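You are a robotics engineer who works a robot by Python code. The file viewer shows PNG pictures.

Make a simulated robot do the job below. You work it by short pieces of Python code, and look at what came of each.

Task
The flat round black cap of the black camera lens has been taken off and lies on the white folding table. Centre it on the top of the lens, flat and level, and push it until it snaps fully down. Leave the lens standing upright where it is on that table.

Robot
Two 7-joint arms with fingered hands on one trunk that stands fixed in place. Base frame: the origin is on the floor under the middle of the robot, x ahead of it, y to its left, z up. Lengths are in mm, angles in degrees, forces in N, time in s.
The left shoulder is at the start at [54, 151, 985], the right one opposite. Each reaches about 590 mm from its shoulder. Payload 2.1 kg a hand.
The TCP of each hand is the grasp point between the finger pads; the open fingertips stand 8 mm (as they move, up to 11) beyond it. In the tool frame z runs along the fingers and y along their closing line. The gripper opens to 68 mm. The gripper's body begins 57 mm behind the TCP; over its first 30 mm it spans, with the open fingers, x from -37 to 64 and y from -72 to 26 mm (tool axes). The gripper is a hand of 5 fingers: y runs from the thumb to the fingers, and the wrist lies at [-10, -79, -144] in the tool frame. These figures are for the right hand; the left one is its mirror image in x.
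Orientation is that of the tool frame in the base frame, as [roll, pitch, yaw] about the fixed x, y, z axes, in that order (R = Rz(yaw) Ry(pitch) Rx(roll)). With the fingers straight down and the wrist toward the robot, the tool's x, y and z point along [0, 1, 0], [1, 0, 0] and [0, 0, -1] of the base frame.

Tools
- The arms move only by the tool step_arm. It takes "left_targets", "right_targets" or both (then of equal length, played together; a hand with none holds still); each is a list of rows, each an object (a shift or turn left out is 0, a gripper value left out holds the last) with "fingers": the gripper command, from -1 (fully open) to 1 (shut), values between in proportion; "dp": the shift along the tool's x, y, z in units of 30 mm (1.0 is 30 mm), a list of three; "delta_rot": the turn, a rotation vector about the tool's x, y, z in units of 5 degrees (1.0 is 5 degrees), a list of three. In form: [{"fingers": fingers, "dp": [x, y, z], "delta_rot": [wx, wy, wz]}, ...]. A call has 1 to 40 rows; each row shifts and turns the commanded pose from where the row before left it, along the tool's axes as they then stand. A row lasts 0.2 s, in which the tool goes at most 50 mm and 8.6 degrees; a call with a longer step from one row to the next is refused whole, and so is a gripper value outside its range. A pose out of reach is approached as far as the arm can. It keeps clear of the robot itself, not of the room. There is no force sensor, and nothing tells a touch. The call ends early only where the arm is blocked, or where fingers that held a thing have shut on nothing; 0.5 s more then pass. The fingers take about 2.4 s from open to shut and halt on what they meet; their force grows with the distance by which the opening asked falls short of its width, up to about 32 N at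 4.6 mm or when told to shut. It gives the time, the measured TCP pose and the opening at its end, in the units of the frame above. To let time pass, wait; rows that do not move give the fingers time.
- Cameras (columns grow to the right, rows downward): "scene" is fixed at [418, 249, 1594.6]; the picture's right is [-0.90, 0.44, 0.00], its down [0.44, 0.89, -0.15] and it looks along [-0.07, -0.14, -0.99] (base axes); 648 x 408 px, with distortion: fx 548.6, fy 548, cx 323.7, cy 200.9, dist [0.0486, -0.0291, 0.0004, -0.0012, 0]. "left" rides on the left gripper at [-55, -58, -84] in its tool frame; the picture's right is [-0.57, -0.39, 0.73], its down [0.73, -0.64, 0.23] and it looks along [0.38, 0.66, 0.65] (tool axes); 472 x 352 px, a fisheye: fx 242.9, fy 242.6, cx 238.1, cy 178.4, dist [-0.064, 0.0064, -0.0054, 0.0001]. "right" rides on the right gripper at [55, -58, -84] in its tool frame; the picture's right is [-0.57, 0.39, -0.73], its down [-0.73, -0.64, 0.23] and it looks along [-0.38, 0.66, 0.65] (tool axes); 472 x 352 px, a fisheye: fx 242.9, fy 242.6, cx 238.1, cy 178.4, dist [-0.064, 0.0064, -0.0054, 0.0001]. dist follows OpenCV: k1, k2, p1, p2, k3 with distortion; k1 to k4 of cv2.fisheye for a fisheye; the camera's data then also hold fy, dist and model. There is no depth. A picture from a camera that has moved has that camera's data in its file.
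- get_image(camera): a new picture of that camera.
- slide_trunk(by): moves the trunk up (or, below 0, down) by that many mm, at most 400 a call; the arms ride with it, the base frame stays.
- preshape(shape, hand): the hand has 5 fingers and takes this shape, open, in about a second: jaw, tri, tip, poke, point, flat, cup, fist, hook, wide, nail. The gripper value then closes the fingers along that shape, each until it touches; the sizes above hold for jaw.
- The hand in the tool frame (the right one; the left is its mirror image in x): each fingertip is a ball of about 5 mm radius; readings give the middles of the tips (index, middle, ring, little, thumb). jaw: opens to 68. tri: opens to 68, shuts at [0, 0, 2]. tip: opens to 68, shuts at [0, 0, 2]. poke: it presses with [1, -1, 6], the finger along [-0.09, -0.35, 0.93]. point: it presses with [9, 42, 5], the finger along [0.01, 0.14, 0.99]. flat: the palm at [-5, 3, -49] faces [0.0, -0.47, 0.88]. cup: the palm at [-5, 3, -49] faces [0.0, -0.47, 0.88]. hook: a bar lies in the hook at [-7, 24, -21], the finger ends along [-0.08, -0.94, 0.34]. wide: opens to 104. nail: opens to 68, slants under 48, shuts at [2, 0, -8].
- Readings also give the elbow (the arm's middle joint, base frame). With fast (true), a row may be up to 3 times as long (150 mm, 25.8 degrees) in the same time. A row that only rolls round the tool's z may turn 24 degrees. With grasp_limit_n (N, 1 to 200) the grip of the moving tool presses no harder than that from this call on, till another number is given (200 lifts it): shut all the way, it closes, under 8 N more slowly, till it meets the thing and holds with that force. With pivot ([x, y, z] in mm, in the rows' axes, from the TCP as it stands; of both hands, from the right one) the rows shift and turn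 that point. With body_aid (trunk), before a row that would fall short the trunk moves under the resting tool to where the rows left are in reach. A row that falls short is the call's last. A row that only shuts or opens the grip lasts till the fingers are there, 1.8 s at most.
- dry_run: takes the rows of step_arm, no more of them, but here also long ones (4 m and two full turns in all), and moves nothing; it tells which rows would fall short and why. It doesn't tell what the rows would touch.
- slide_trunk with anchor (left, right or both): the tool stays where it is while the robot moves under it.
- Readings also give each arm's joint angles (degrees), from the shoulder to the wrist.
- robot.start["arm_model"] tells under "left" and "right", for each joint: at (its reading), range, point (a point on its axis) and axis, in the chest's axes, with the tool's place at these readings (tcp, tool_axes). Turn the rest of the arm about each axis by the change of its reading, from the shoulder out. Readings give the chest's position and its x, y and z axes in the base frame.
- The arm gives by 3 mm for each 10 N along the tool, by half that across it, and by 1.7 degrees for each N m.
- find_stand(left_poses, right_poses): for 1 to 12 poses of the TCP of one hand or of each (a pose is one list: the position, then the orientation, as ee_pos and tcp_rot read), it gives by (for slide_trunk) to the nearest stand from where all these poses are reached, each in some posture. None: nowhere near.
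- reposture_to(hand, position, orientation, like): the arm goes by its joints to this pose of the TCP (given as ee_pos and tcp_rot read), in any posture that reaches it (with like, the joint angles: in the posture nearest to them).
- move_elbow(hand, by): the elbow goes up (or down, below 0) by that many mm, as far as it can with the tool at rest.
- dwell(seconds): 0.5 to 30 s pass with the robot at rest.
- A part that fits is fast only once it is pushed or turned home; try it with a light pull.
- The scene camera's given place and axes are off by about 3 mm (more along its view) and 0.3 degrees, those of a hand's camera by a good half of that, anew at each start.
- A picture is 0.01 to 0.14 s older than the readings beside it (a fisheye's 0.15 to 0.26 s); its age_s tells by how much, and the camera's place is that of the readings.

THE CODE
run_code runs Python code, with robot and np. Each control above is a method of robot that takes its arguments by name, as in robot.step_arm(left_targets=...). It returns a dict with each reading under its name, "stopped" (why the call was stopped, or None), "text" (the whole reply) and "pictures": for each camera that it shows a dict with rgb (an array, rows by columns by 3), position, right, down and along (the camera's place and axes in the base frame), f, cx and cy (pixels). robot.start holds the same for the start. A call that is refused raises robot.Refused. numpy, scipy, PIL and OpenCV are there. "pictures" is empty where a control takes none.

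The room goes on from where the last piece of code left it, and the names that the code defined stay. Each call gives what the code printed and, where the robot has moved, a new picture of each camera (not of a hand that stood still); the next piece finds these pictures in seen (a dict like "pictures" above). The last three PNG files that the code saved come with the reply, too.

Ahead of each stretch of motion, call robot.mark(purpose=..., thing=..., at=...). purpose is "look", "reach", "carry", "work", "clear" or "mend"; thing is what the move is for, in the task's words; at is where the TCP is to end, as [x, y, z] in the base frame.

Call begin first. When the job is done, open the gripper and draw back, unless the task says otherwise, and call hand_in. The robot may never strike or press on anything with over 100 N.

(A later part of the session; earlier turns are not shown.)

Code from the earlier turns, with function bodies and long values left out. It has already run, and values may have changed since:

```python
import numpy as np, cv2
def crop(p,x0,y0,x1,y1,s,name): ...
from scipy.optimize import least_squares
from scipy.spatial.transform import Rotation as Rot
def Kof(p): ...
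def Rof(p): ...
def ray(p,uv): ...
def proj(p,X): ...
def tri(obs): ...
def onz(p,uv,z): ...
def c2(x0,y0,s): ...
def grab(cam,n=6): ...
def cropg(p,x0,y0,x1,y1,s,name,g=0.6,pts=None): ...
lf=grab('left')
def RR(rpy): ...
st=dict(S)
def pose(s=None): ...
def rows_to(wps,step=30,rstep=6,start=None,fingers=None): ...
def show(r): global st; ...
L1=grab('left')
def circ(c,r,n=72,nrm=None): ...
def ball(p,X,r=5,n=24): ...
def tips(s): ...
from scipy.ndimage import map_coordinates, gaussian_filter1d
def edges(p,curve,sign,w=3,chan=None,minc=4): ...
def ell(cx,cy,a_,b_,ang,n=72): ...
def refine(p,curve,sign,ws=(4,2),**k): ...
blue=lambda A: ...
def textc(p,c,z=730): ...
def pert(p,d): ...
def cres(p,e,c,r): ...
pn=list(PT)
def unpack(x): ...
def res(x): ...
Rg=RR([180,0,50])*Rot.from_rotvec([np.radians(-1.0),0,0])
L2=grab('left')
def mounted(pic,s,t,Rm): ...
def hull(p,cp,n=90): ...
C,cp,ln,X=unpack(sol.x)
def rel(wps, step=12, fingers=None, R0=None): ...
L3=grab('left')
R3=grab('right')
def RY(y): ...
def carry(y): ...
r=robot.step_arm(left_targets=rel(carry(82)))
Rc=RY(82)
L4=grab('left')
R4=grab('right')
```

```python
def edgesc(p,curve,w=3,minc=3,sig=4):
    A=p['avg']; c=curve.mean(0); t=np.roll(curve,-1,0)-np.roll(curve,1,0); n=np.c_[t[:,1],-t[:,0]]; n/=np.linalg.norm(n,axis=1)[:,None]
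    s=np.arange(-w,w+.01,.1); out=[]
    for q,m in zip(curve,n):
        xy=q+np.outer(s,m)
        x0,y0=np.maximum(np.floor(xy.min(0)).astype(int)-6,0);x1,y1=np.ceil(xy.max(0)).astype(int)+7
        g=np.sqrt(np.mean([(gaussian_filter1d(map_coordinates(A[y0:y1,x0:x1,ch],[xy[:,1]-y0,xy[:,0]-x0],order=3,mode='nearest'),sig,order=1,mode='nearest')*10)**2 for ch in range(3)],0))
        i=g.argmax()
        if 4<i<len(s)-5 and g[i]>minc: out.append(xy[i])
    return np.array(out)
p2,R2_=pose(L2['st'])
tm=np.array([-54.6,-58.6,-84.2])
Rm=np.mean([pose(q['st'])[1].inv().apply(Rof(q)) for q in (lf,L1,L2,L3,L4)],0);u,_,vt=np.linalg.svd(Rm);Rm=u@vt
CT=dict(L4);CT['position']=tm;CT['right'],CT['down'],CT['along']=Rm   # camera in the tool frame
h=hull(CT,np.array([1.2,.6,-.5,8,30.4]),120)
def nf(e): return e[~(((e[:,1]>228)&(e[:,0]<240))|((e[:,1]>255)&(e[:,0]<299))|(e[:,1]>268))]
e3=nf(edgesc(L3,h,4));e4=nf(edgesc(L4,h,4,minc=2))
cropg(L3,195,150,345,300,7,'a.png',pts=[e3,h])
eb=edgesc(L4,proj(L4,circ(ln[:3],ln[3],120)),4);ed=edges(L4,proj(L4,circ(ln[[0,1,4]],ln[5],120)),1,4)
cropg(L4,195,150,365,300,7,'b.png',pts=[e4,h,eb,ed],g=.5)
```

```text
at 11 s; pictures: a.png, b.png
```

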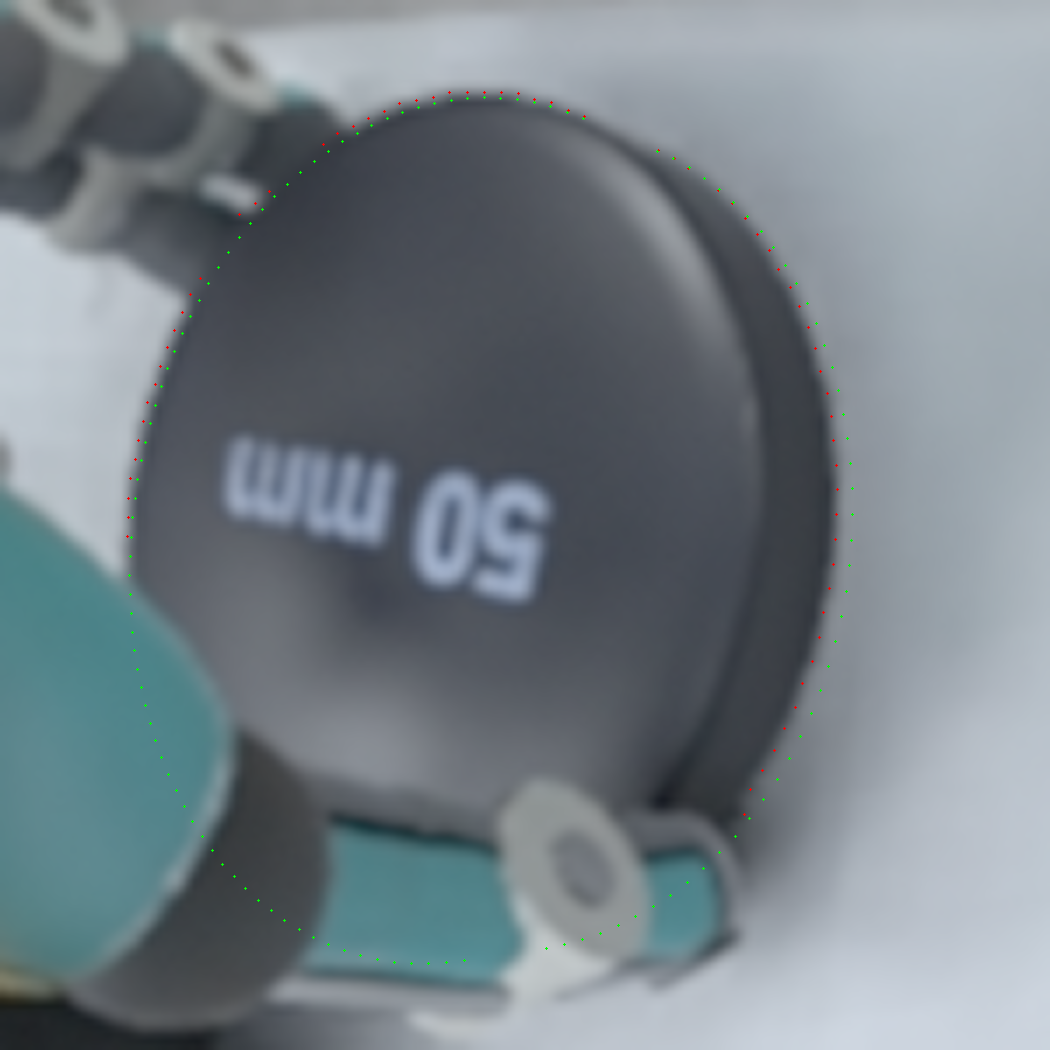

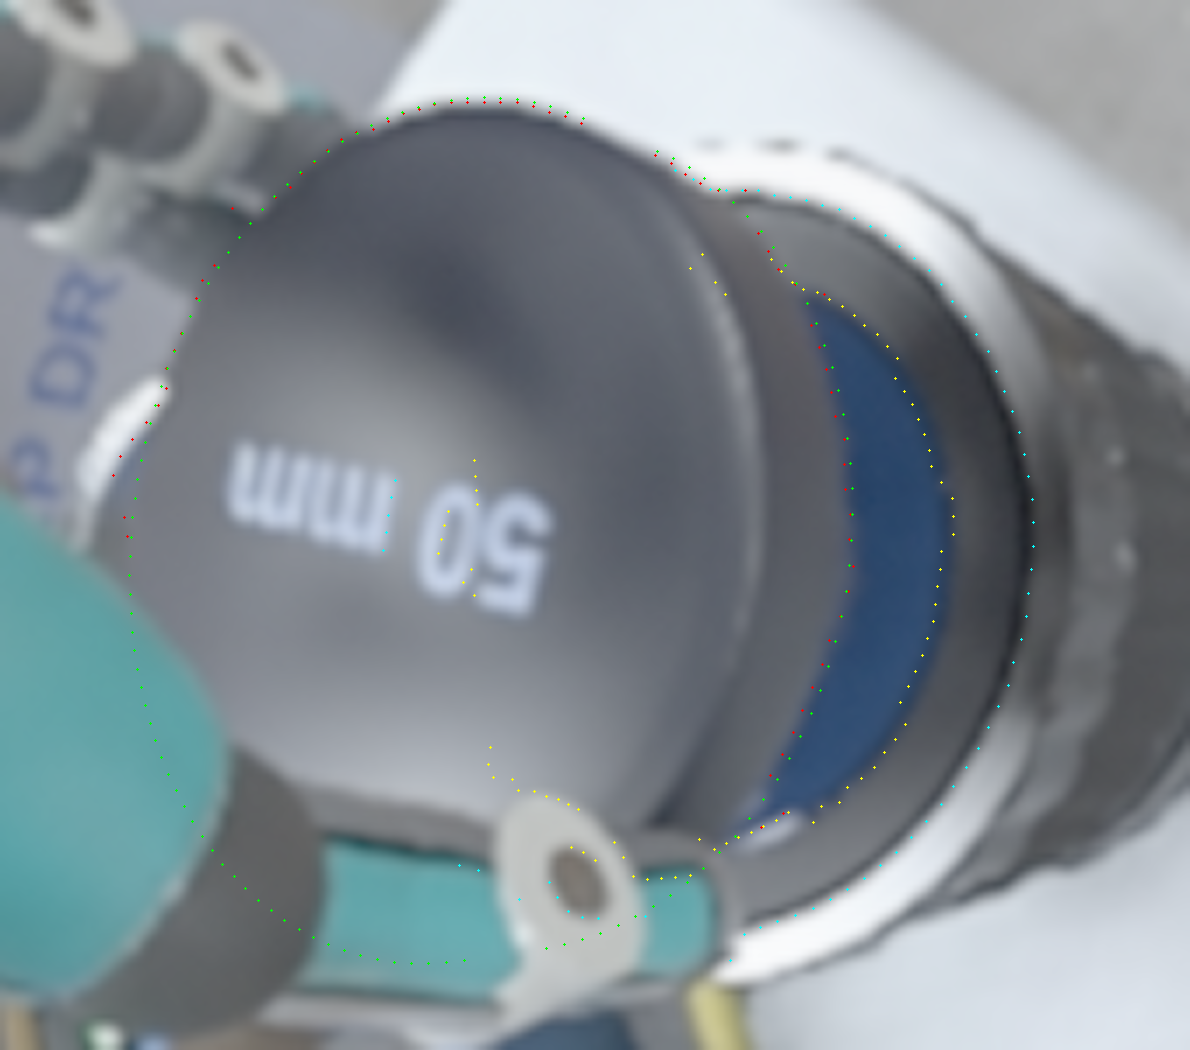

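```python
def inframe(p,o,R):
    q=dict(p);q['position']=R.inv().apply(p['position']-o)
    for k in('right','down','along'): q[k]=R.inv().apply(p[k])
    return q
H=cp[2]-cp[3];rc=cp[4]
txt0=X[pn.index('txt')]-cp[[0,1,3]]
def capres(p,e,y):
    q=inframe(p,y[:3],Rot.from_rotvec(np.radians([y[3],y[4],0])))
    return np.minimum(cres(q,e,np.array([0,0,H]),rc),cres(q,e,np.zeros(3),rc))
rob=lambda r:np.arcsinh(r/.3)*.3/.5
def fitcap(obs,y0,tiltsd=10):
    f=lambda y:np.concatenate([rob(capres(p,e,y)) for p,e in obs]+[y[3:5]/tiltsd])
    s=least_squares(f,y0);return s.x,np.sqrt(np.diag(np.linalg.inv(s.jac.T@s.jac))),s.cost
def fitcam(M,ed,eb=None):
    f=lambda d:np.concatenate([rob(cres(pert(M,d),ed,ln[[0,1,4]],ln[5])),d/[2,2,2,.15,.15,.15]]+([rob(cres(pert(M,d),eb,ln[:3],ln[3]))/2] if eb is not None else []))
    s=least_squares(f,np.zeros(6));return pert(M,s.x),s.x,s.cost
M3=mounted(L3,L3['st'],tm,Rm);M4=mounted(L4,L4['st'],tm,Rm)
ed4=ed[(ed[:,0]>302)];eb4=eb[eb[:,0]>311]
C4,d4,c4=fitcam(M4,ed4,eb4);print(d4,c4,'tcp',C4['position']-pose()[1].apply(tm))
e4c=e4[~((e4[:,0]>296)&(e4[:,1]<194))&~((e4[:,0]<218)&(e4[:,1]>206)&(e4[:,1]<221))&~((e4[:,0]<235)&(e4[:,1]<183))&(e4[:,1]<263)]
for sdv in(10,.01):
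    print('L3',fitcap([(M3,e3)],[402,187,722,0,0],sdv))
    print('L4',fitcap([(C4,e4c)],[535,191,833,0,0],sdv))
y4=fitcap([(C4,e4c)],[535,191,833,0,0])[0]
CR=dict(C['rt']);CR['avg']=R4['avg']
def capc(y,z): return y[:3]+Rot.from_rotvec(np.radians([y[3],y[4],0])).apply(circ([0,0,z],rc,90))
cropg(L4,195,150,365,300,7,'b.png',pts=[proj(C4,capc(y4,H)),proj(C4,capc(y4,0)),proj(C4,circ(ln[:3],ln[3])),proj(C4,circ(ln[[0,1,4]],ln[5]))],g=.5)
cropg(R4,55,5,135,80,12,'c.png',g=.6,pts=[proj(CR,capc(y4,H)),proj(CR,capc(y4,0)),proj(CR,circ(ln[:3],ln[3])),proj(CR,circ(ln[[0,1,4]],ln[5]))])
```

```text
[-0.67  1.35  2.03  0.02  0.01  0.01] 7.95707401464928 tcp [534.03 190.95 842.63]
L3 (array([402.91, 185.99, 721.53,  -0.38,  -0.45]), array([0.63, 0.22, 0.78, 0.56, 0.68]), np.float64(4.0006673985151675))
L4 (array([536.08, 192.73, 833.71,   0.51,  -1.77]), array([0.79, 0.19, 0.98, 0.59, 1.01]), np.float64(8.171211644754194))
L3 (array([402.47, 186.14, 722.08,  -0.  ,  -0.  ]), array([0.15, 0.08, 0.19, 0.01, 0.01]), np.float64(4.214593950481264))
L4 (array([534.47, 192.33, 835.59,   0.  ,  -0.  ]), array([0.25, 0.07, 0.29, 0.01, 0.01]), np.float64(9.620315169156067))
at 11 s; pictures: b.png, c.png
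```

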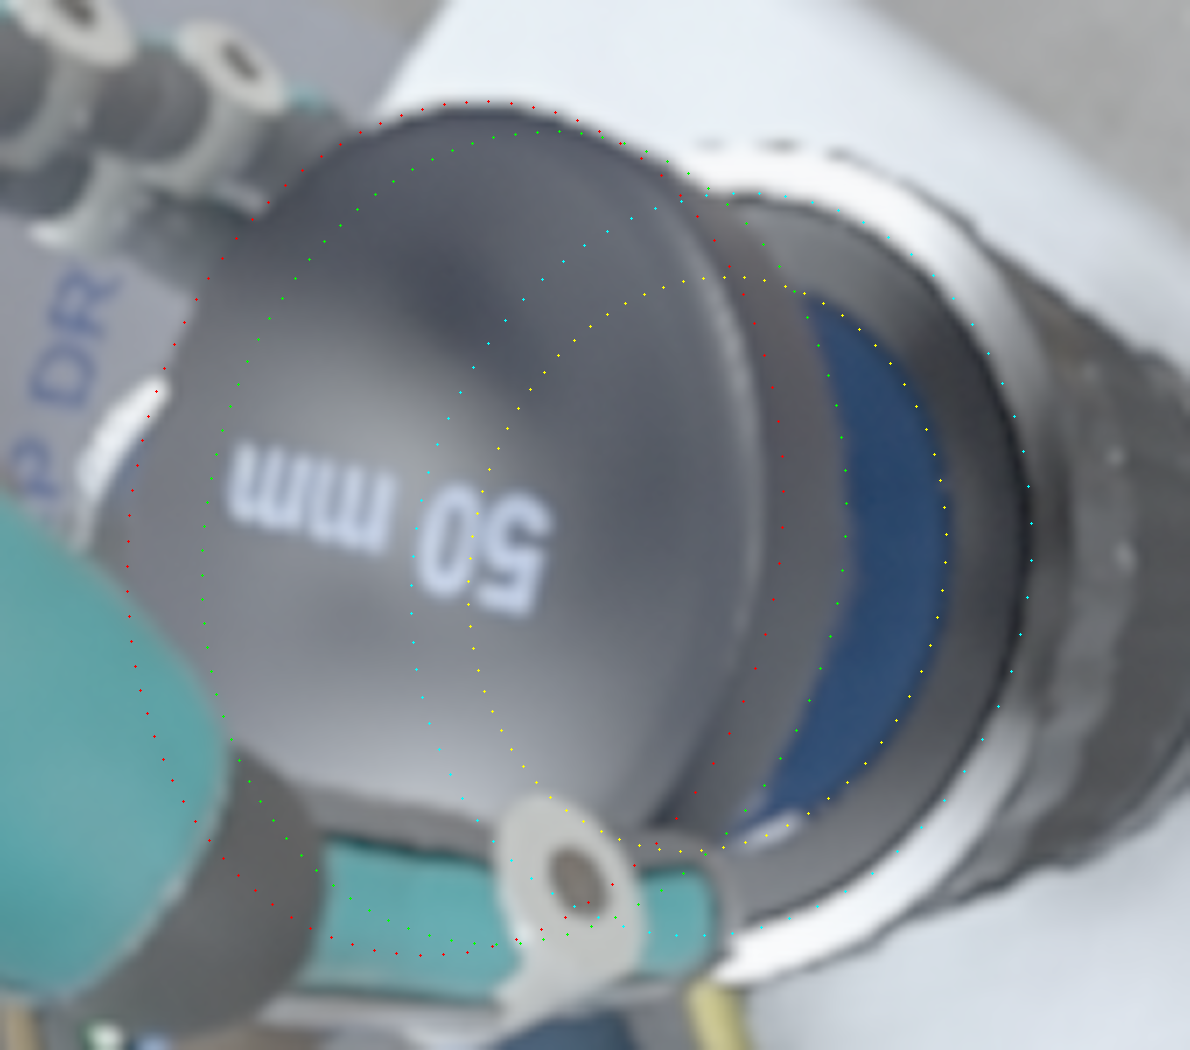

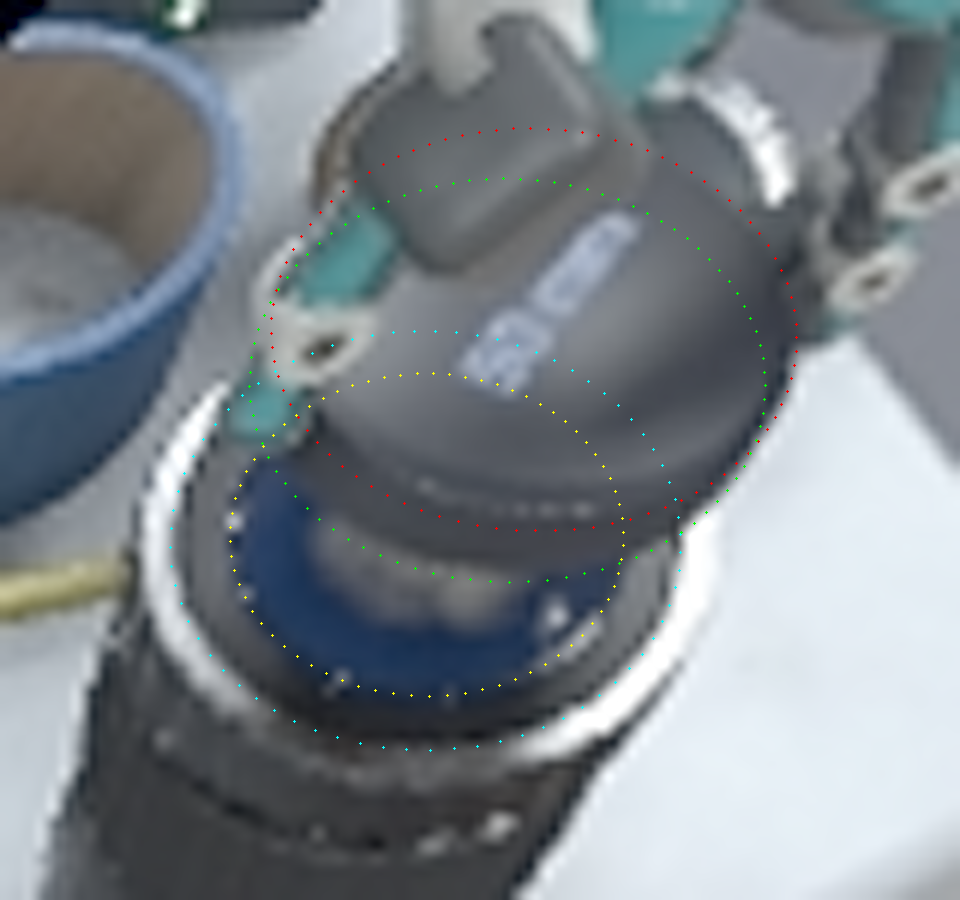

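```python
r=robot.step_arm(left_targets=rel([([0,-0.4,-22],Rc)],step=7.5)); show(r)
L5=grab('left');L5['st']=dict(st);R5=grab('right')
print(L5['position']-pose()[1].apply([-55,-58,-84]))
M5=dict(C4);M5['avg']=L5['avg'];M5['position']=C4['position']+[0,-.4,-22]
ed=edges(L5,proj(M5,circ(ln[[0,1,4]],ln[5],160)),1,3.5);ed5=ed[(ed[:,0]>280)&(ed[:,1]<262)]
C5,d5_,c5=fitcam(M5,ed5);print(d5_,c5,'tcp',C5['position']-pose()[1].apply(tm))
cropg(L5,195,150,365,300,7,'a.png',g=.5)
cropg(L5,195,150,365,300,7,'b.png',pts=[ed5,e4c,proj(C5,circ(ln[[0,1,4]],ln[5])),proj(C5,circ(ln[[0,1,4]],rc))],g=.5)
cropg(R5,55,10,135,85,12,'c.png',g=.6)
```

```text
{'stopped': None, 'time_s': 11.9, 'left_ee_pos': [533.6, 190.5, 818.8], 'left_tcp_rot': [179.2, 0.1, 81.8], 'left_finger_gap': 57.2, 'left_shape': 'tri', 'left_fingertips': [[-6.3, 32.1, 2.9], [5.9, 32.7, 2.2], [15.5, -2.2, -42.8], [24.2, -4.1, -46.5], [0.1, -33.5, 1.9]], 'left_joint angles': [75.5, 23.8, -34.7, 51.1, 42.5, -69.0, 1.0], 'left_elbow': [252.9, 227.8, 920.0], "left joints allow a turn about the tool's z of": [20.0, -60.0], 'chest position': [39.2, 1.3, 987.7]}
[533.49 191.85 818.92]
[-0.21  1.01 -0.31  0.01  0.03  0.01] 3.849990306356204 tcp [534.05 191.42 820.43]
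at 12 s; pictures: scene, left, a.png, b.png, c.png
```

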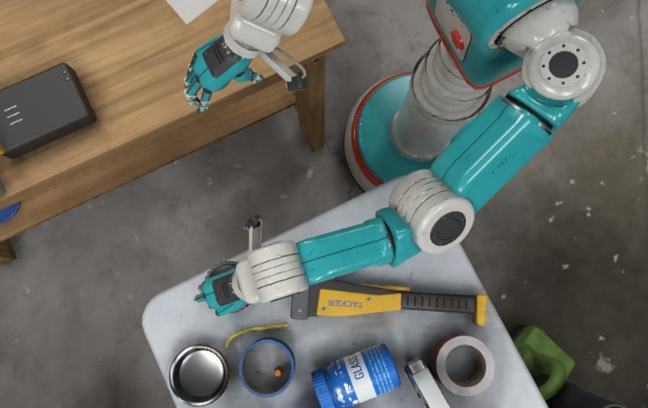

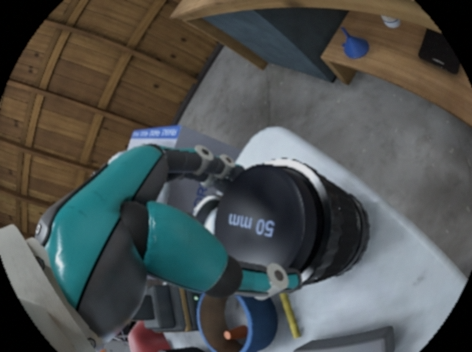

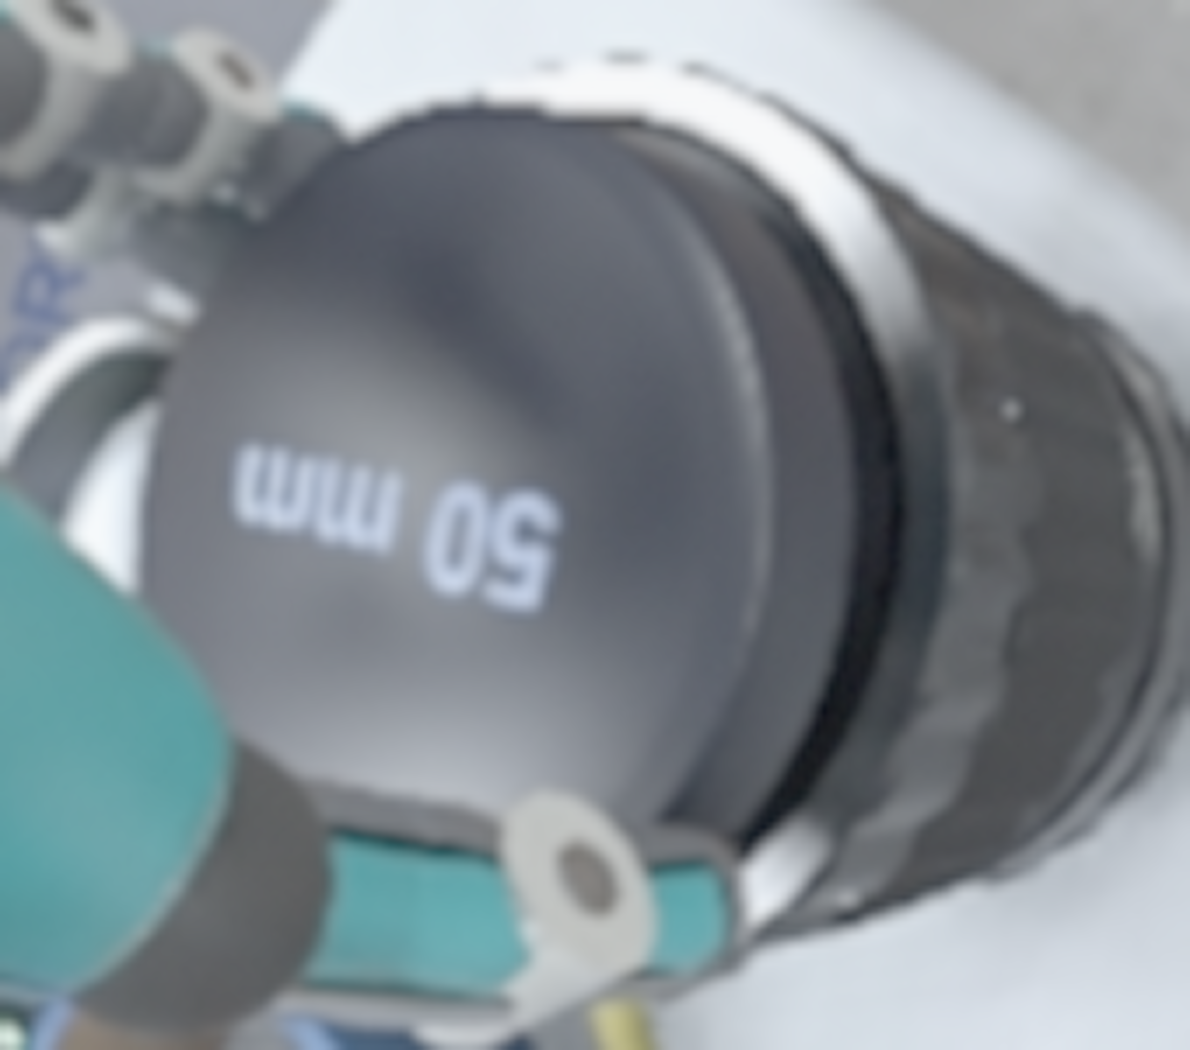

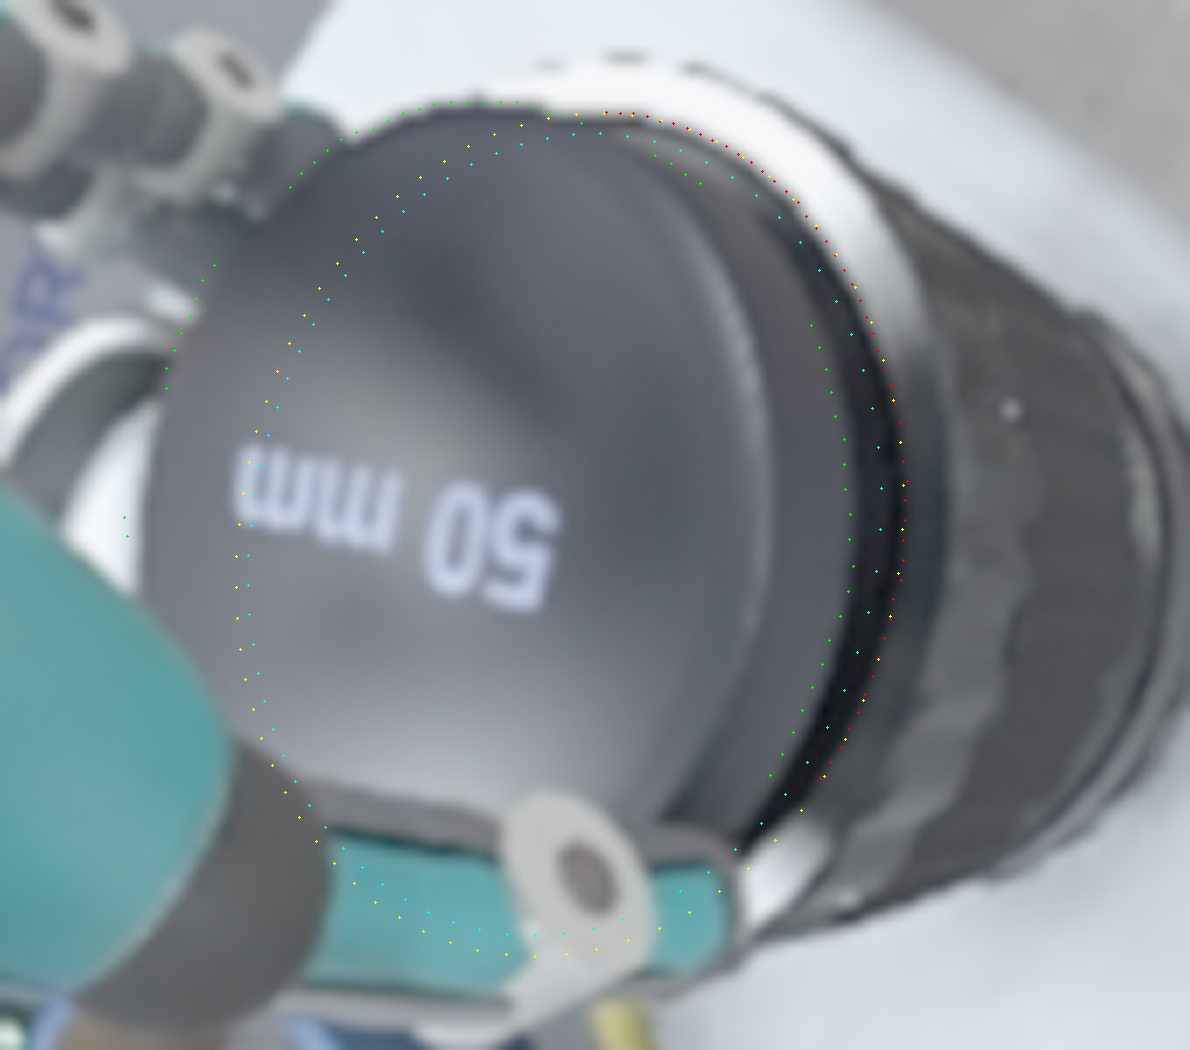

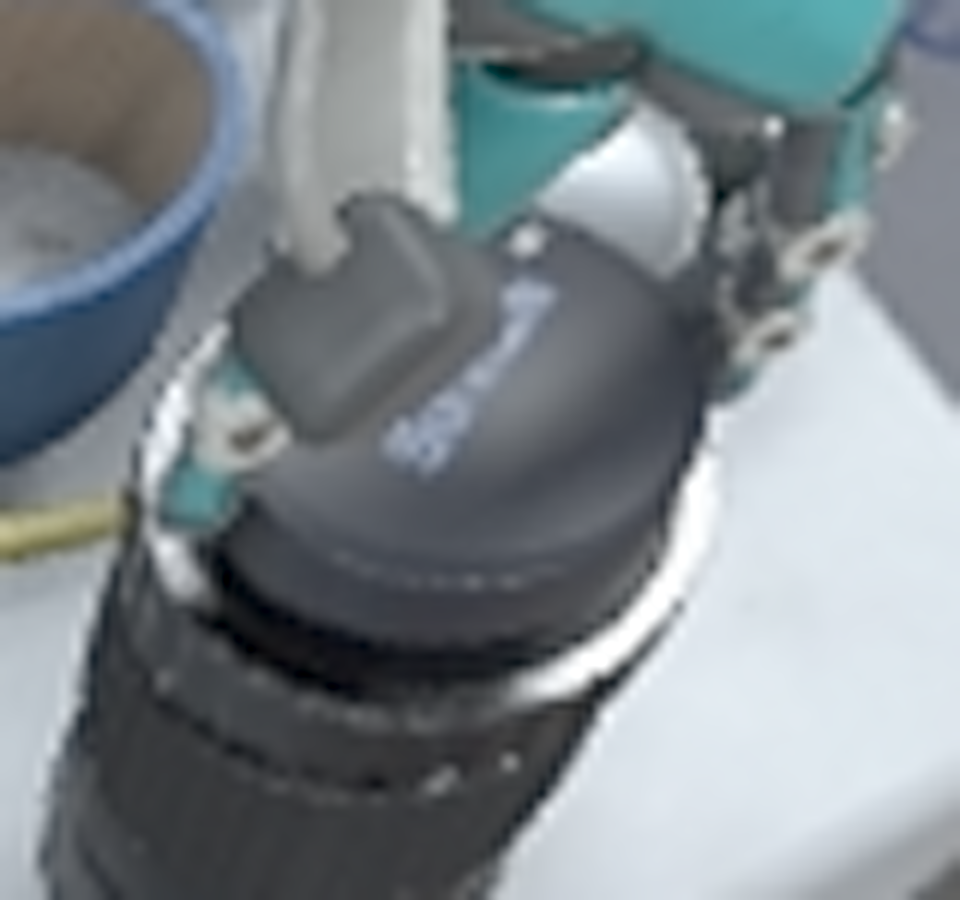

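```python
e5=nf(edgesc(L5,h+[1,0.3],2.5,minc=3))
e5=e5[~((e5[:,0]>272)&(e5[:,1]<186))&~((e5[:,0]<245)&(e5[:,1]<200))&(e5[:,1]<266)]
for sdv in(10,1,.01): print(fitcap([(C5,e5)],[535,191,812,0,0],sdv))
y5=fitcap([(C5,e5)],[535,191,812,0,0],1.5)[0]
print(ln)
cropg(L5,195,150,365,300,7,'b.png',pts=[e5,proj(C5,capc(y5,0)),proj(C5,capc(y5,H))],g=.5)
cropg(R5,55,10,135,85,12,'c.png',g=.6,pts=[proj(CR,capc(y5,H)),proj(CR,capc(y5,0)),proj(CR,circ(ln[[0,1,4]],ln[5]))])
```

```text
(array([534.91, 192.72, 811.88,  -0.07,  -0.98]), array([0.81, 0.22, 0.98, 0.48, 1.2 ]), np.float64(2.546442801583606))
(array([534.5 , 192.61, 812.38,   0.02,  -0.34]), array([0.56, 0.16, 0.68, 0.41, 0.77]), np.float64(2.7113003569589633))
(array([534.26, 192.54, 812.67,   0.  ,  -0.  ]), array([0.18, 0.08, 0.23, 0.01, 0.01]), np.float64(2.8073219945126944))
[535.34 192.12 808.04  24.66 808.07  32.04]
at 12 s; pictures: b.png, c.png
```

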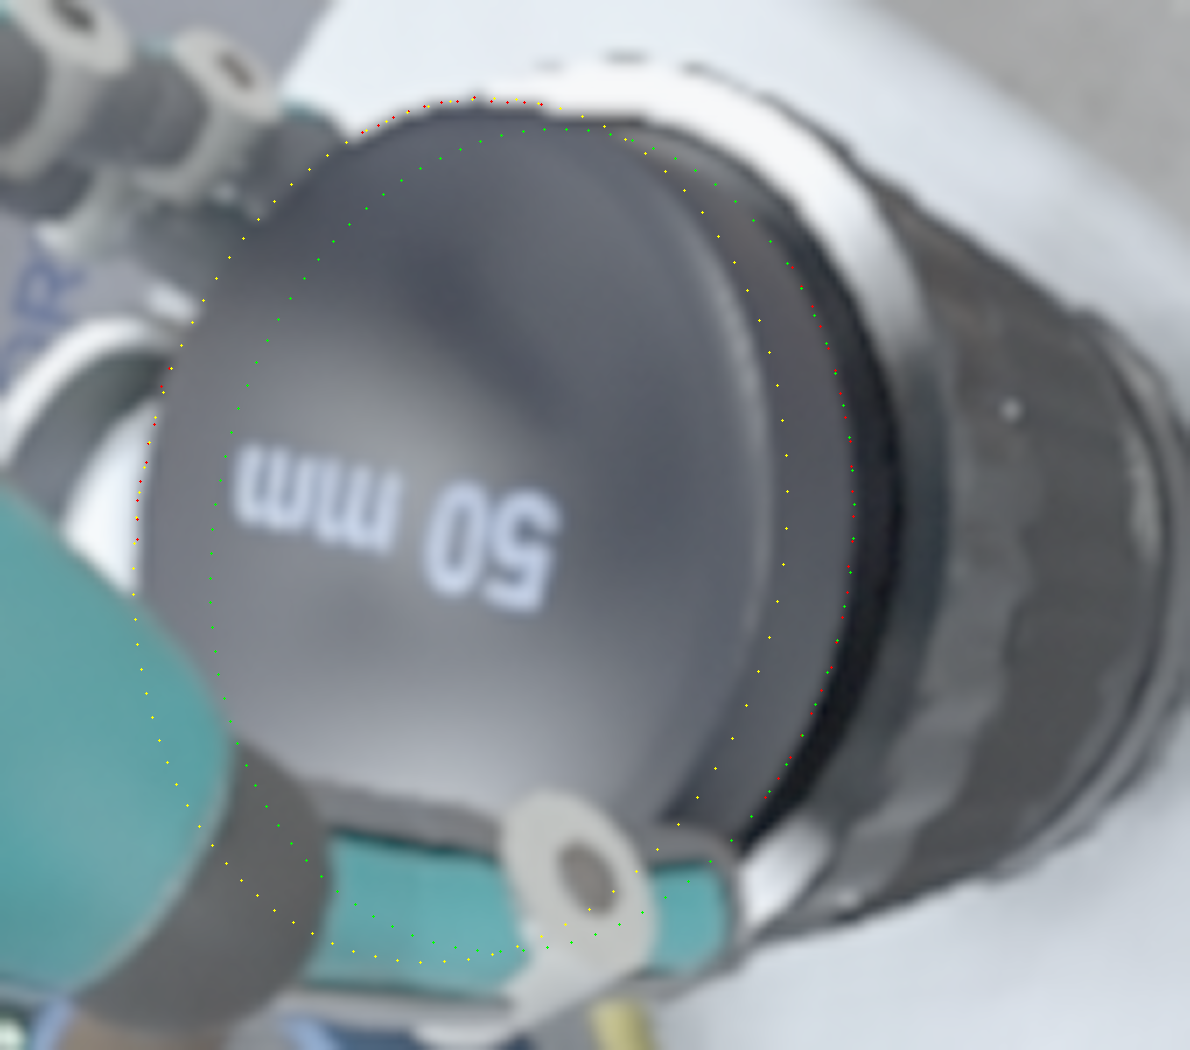

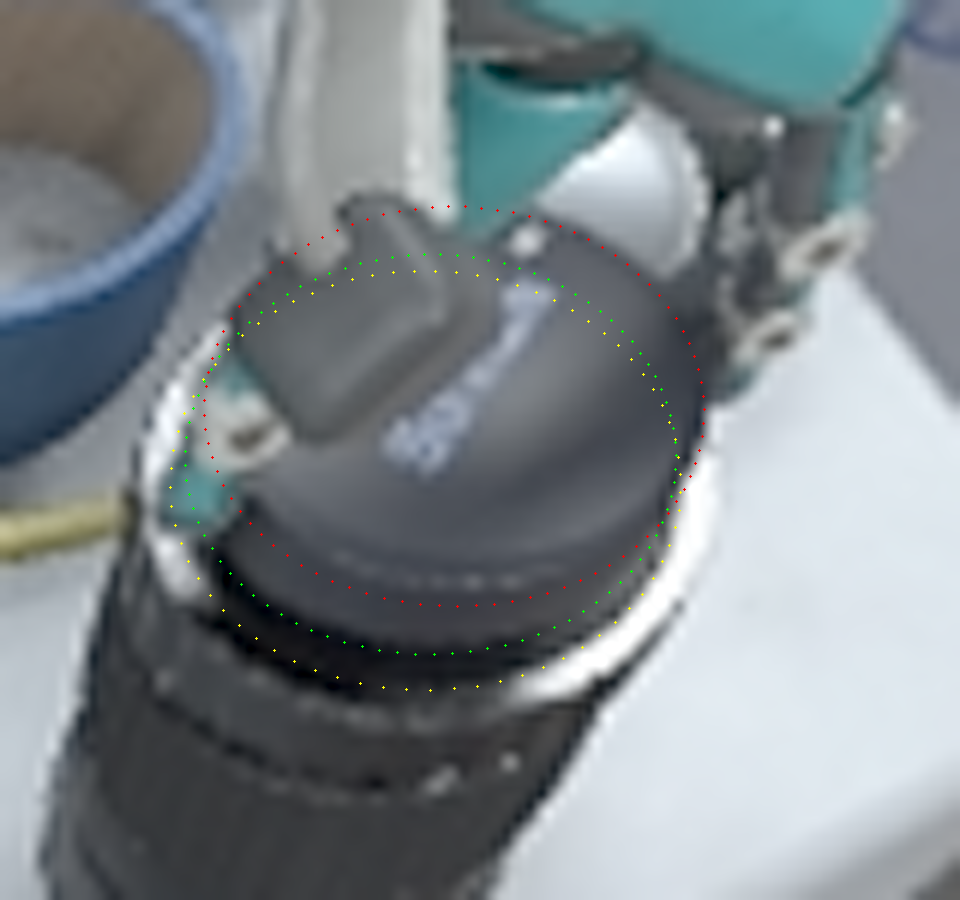

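```python
r=robot.step_arm(left_targets=rel([([0.6,-0.5,-2.5],Rc),([0.6,-0.5,-5.5],Rc)],step=3)); show(r)
def measure(Cprev,dp,hh=None):
    L=grab('left');L['st']=dict(st);Rr=grab('right')
    M=dict(Cprev);M['avg']=L['avg'];M['position']=Cprev['position']+dp
    ed=edges(L,proj(M,circ(ln[[0,1,4]],ln[5],160)),1,2.5);ed=ed[(ed[:,0]>278)&(ed[:,1]<262)]
    Cn,d,c_=fitcam(M,ed);print('cam',d,c_,len(ed),'tcp',Cn['position']-pose()[1].apply(tm),'rep',L['position']-pose()[1].apply([-55,-58,-84]))
    return L,Rr,Cn,ed
L6,R6,C6,ed6=measure(C5,np.array([.6,-.5,-4.5]))
cropg(L6,195,150,365,300,7,'a.png',g=.5)
cropg(L6,195,150,365,300,7,'b.png',pts=[ed6,e5,proj(C6,circ(ln[[0,1,4]],ln[5])),proj(C6,circ(ln[[0,1,4]],rc))],g=.5)
cropg(R6,55,10,135,85,12,'c.png',g=.6)
```

```text
{'stopped': None, 'time_s': 12.6, 'left_ee_pos': [534.4, 190.9, 815.4], 'left_tcp_rot': [179.2, 0.1, 81.8], 'left_finger_gap': 57.2, 'left_shape': 'tri', 'left_fingertips': [[-6.3, 32.1, 2.9], [5.9, 32.7, 2.2], [15.5, -2.2, -42.8], [24.2, -4.1, -46.5], [0.1, -33.5, 1.9]], 'left_joint angles': [75.1, 23.5, -34.7, 50.3, 42.4, -67.9, 0.6], 'left_elbow': [250.5, 226.3, 924.6], "left joints allow a turn about the tool's z of": [20.0, -60.0], 'chest position': [39.2, 1.2, 987.7]}
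cam [ 0.41 -0.    0.58 -0.   -0.01 -0.  ] 1.414522680825495 37 tcp [535.06 190.92 816.51] rep [533.79 191.45 814.42]
at 13 s; pictures: scene, left, a.png, b.png, c.png
```

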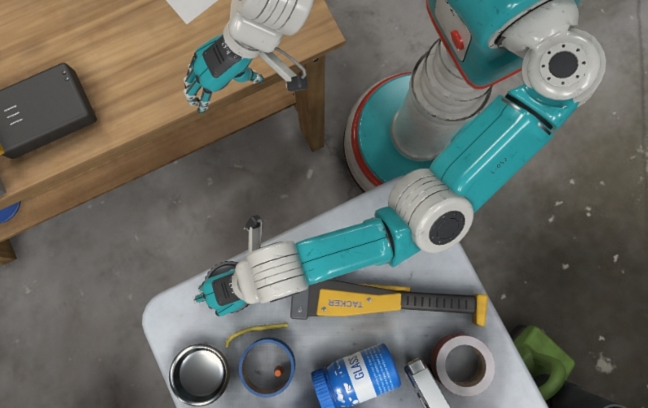

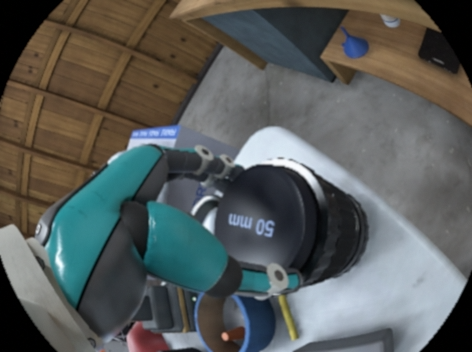

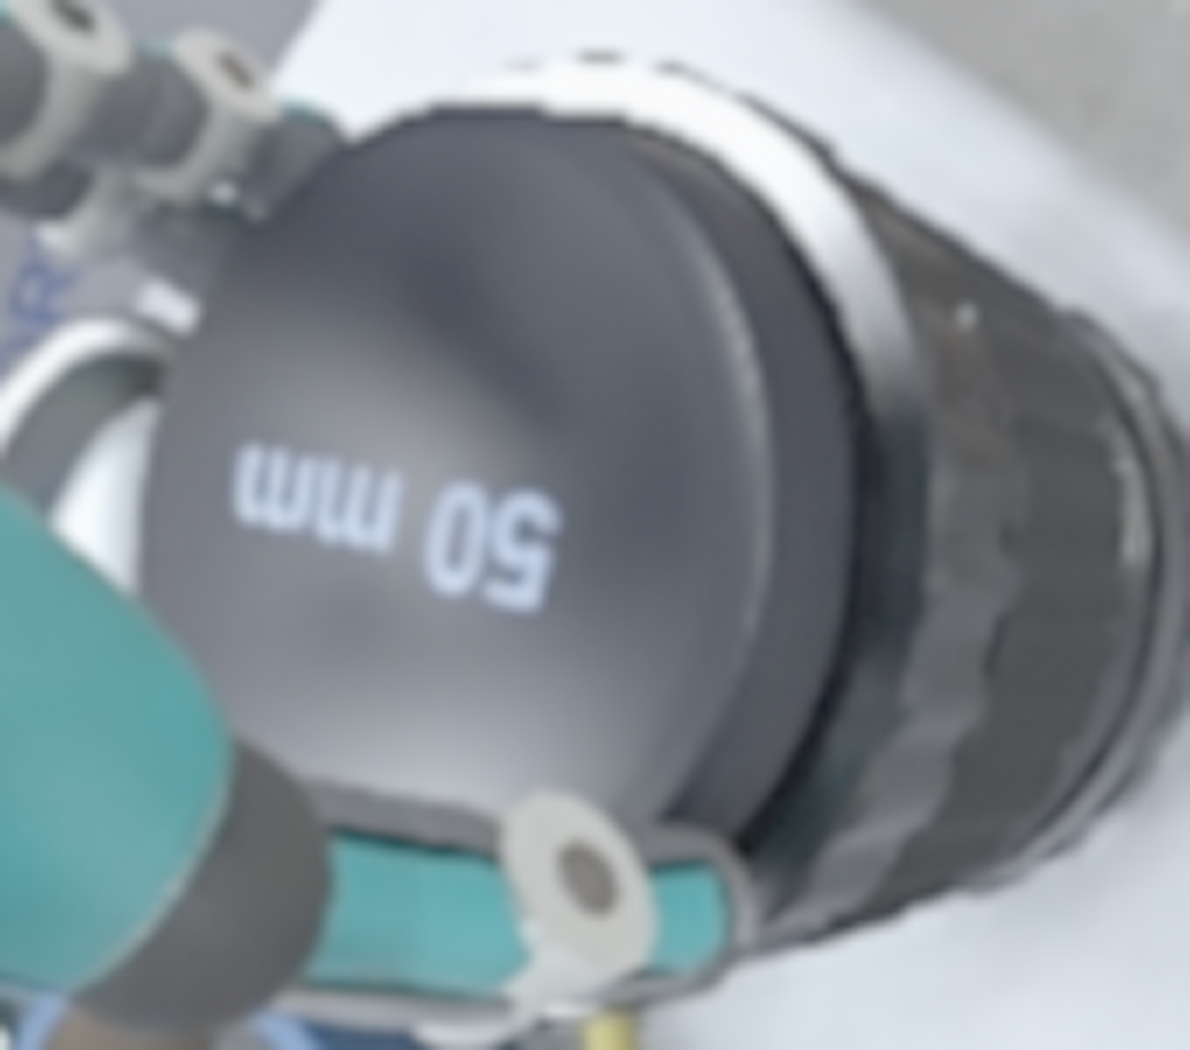

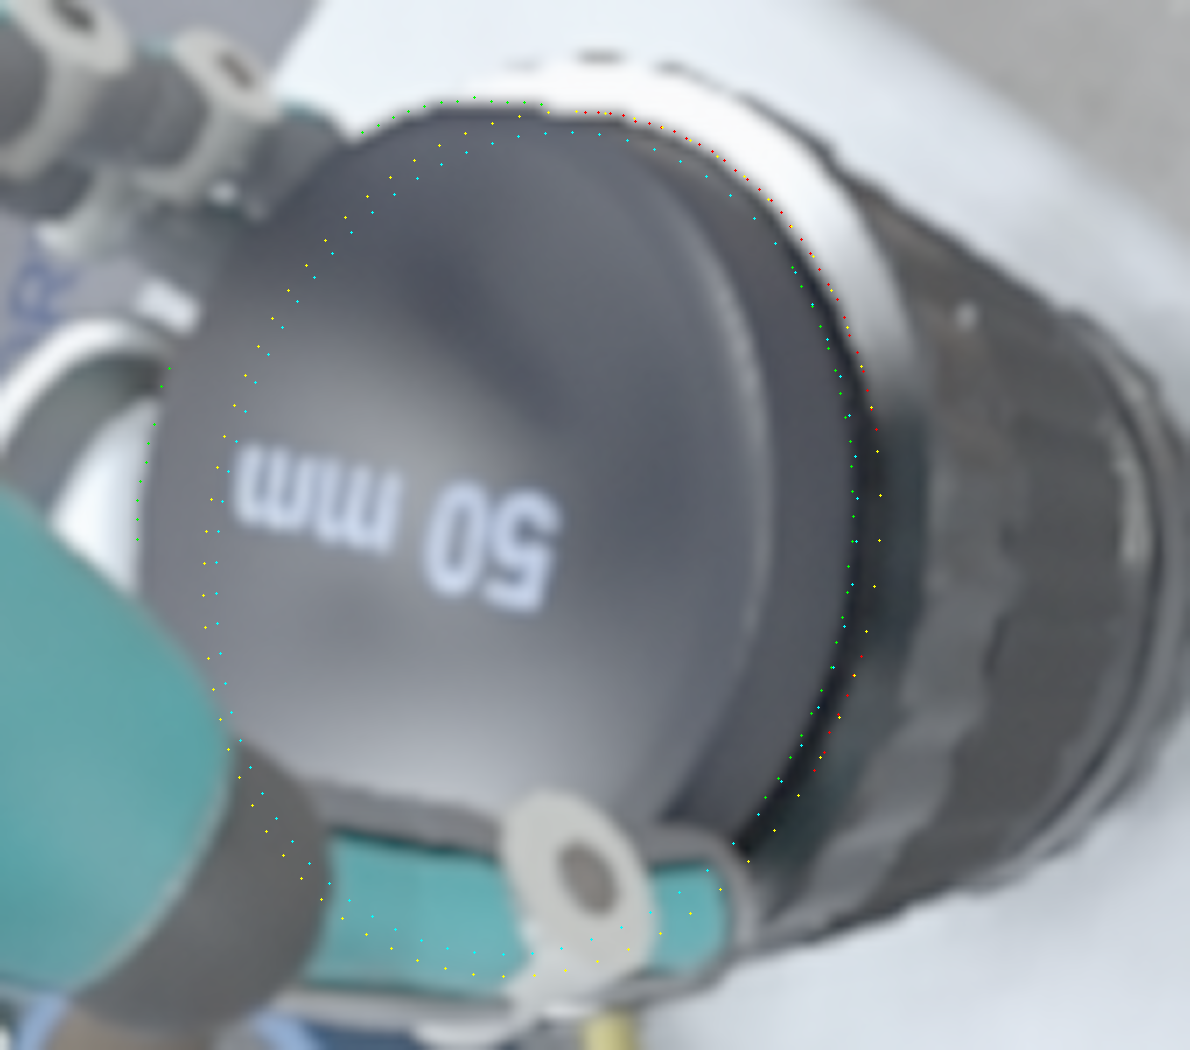

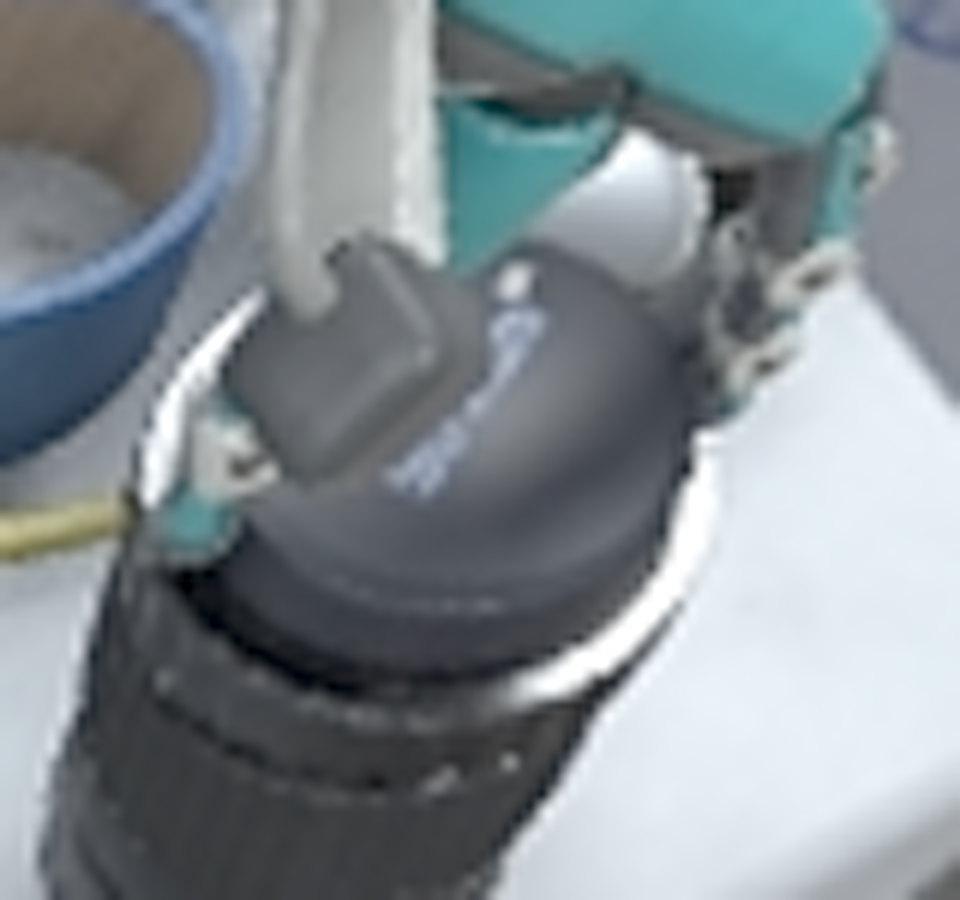

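```python
robot.mark(purpose='work',thing='lens cap',at=[534.5,191,811])
r=robot.step_arm(left_targets=rel([([0,0,-6],Rc)],step=2,fingers=1),grasp_limit_n=22); show(r)
L7,R7,C7,ed7=measure(C6,np.array([0,0,-1.5]))
cropg(L7,195,150,365,300,7,'a.png',g=.5)
cropg(L7,195,150,365,300,7,'b.png',pts=[ed7,e5,proj(C7,circ(ln[[0,1,4]],ln[5])),proj(C7,circ(ln[[0,1,4]],rc))],g=.5)
cropg(R7,55,10,135,85,12,'c.png',g=.6)
```

```text
{'stopped': None, 'time_s': 13.5, 'left_ee_pos': [533.1, 191.0, 812.8], 'left_tcp_rot': [179.0, 0.2, 81.8], 'left_finger_gap': 57.2, 'left_shape': 'tri', 'left_fingertips': [[-6.3, 32.1, 2.9], [7.1, 32.4, 3.5], [15.5, -2.2, -42.8], [24.2, -4.1, -46.5], [0.9, -31.7, 1.3]], 'left_joint angles': [75.1, 23.0, -34.7, 49.2, 42.3, -67.1, 0.2], 'left_elbow': [251.8, 223.7, 922.1], "left joints allow a turn about the tool's z of": [20.0, -60.0], 'chest position': [37.3, 0.4, 988.4]}
cam [ 0.67 -0.53  1.15 -0.01  0.   -0.01] 8.128500894506661 27 tcp [536.   190.21 816.27] rep [533.45 188.97 813.23]
at 14 s; pictures: scene, a.png, b.png, c.png
```

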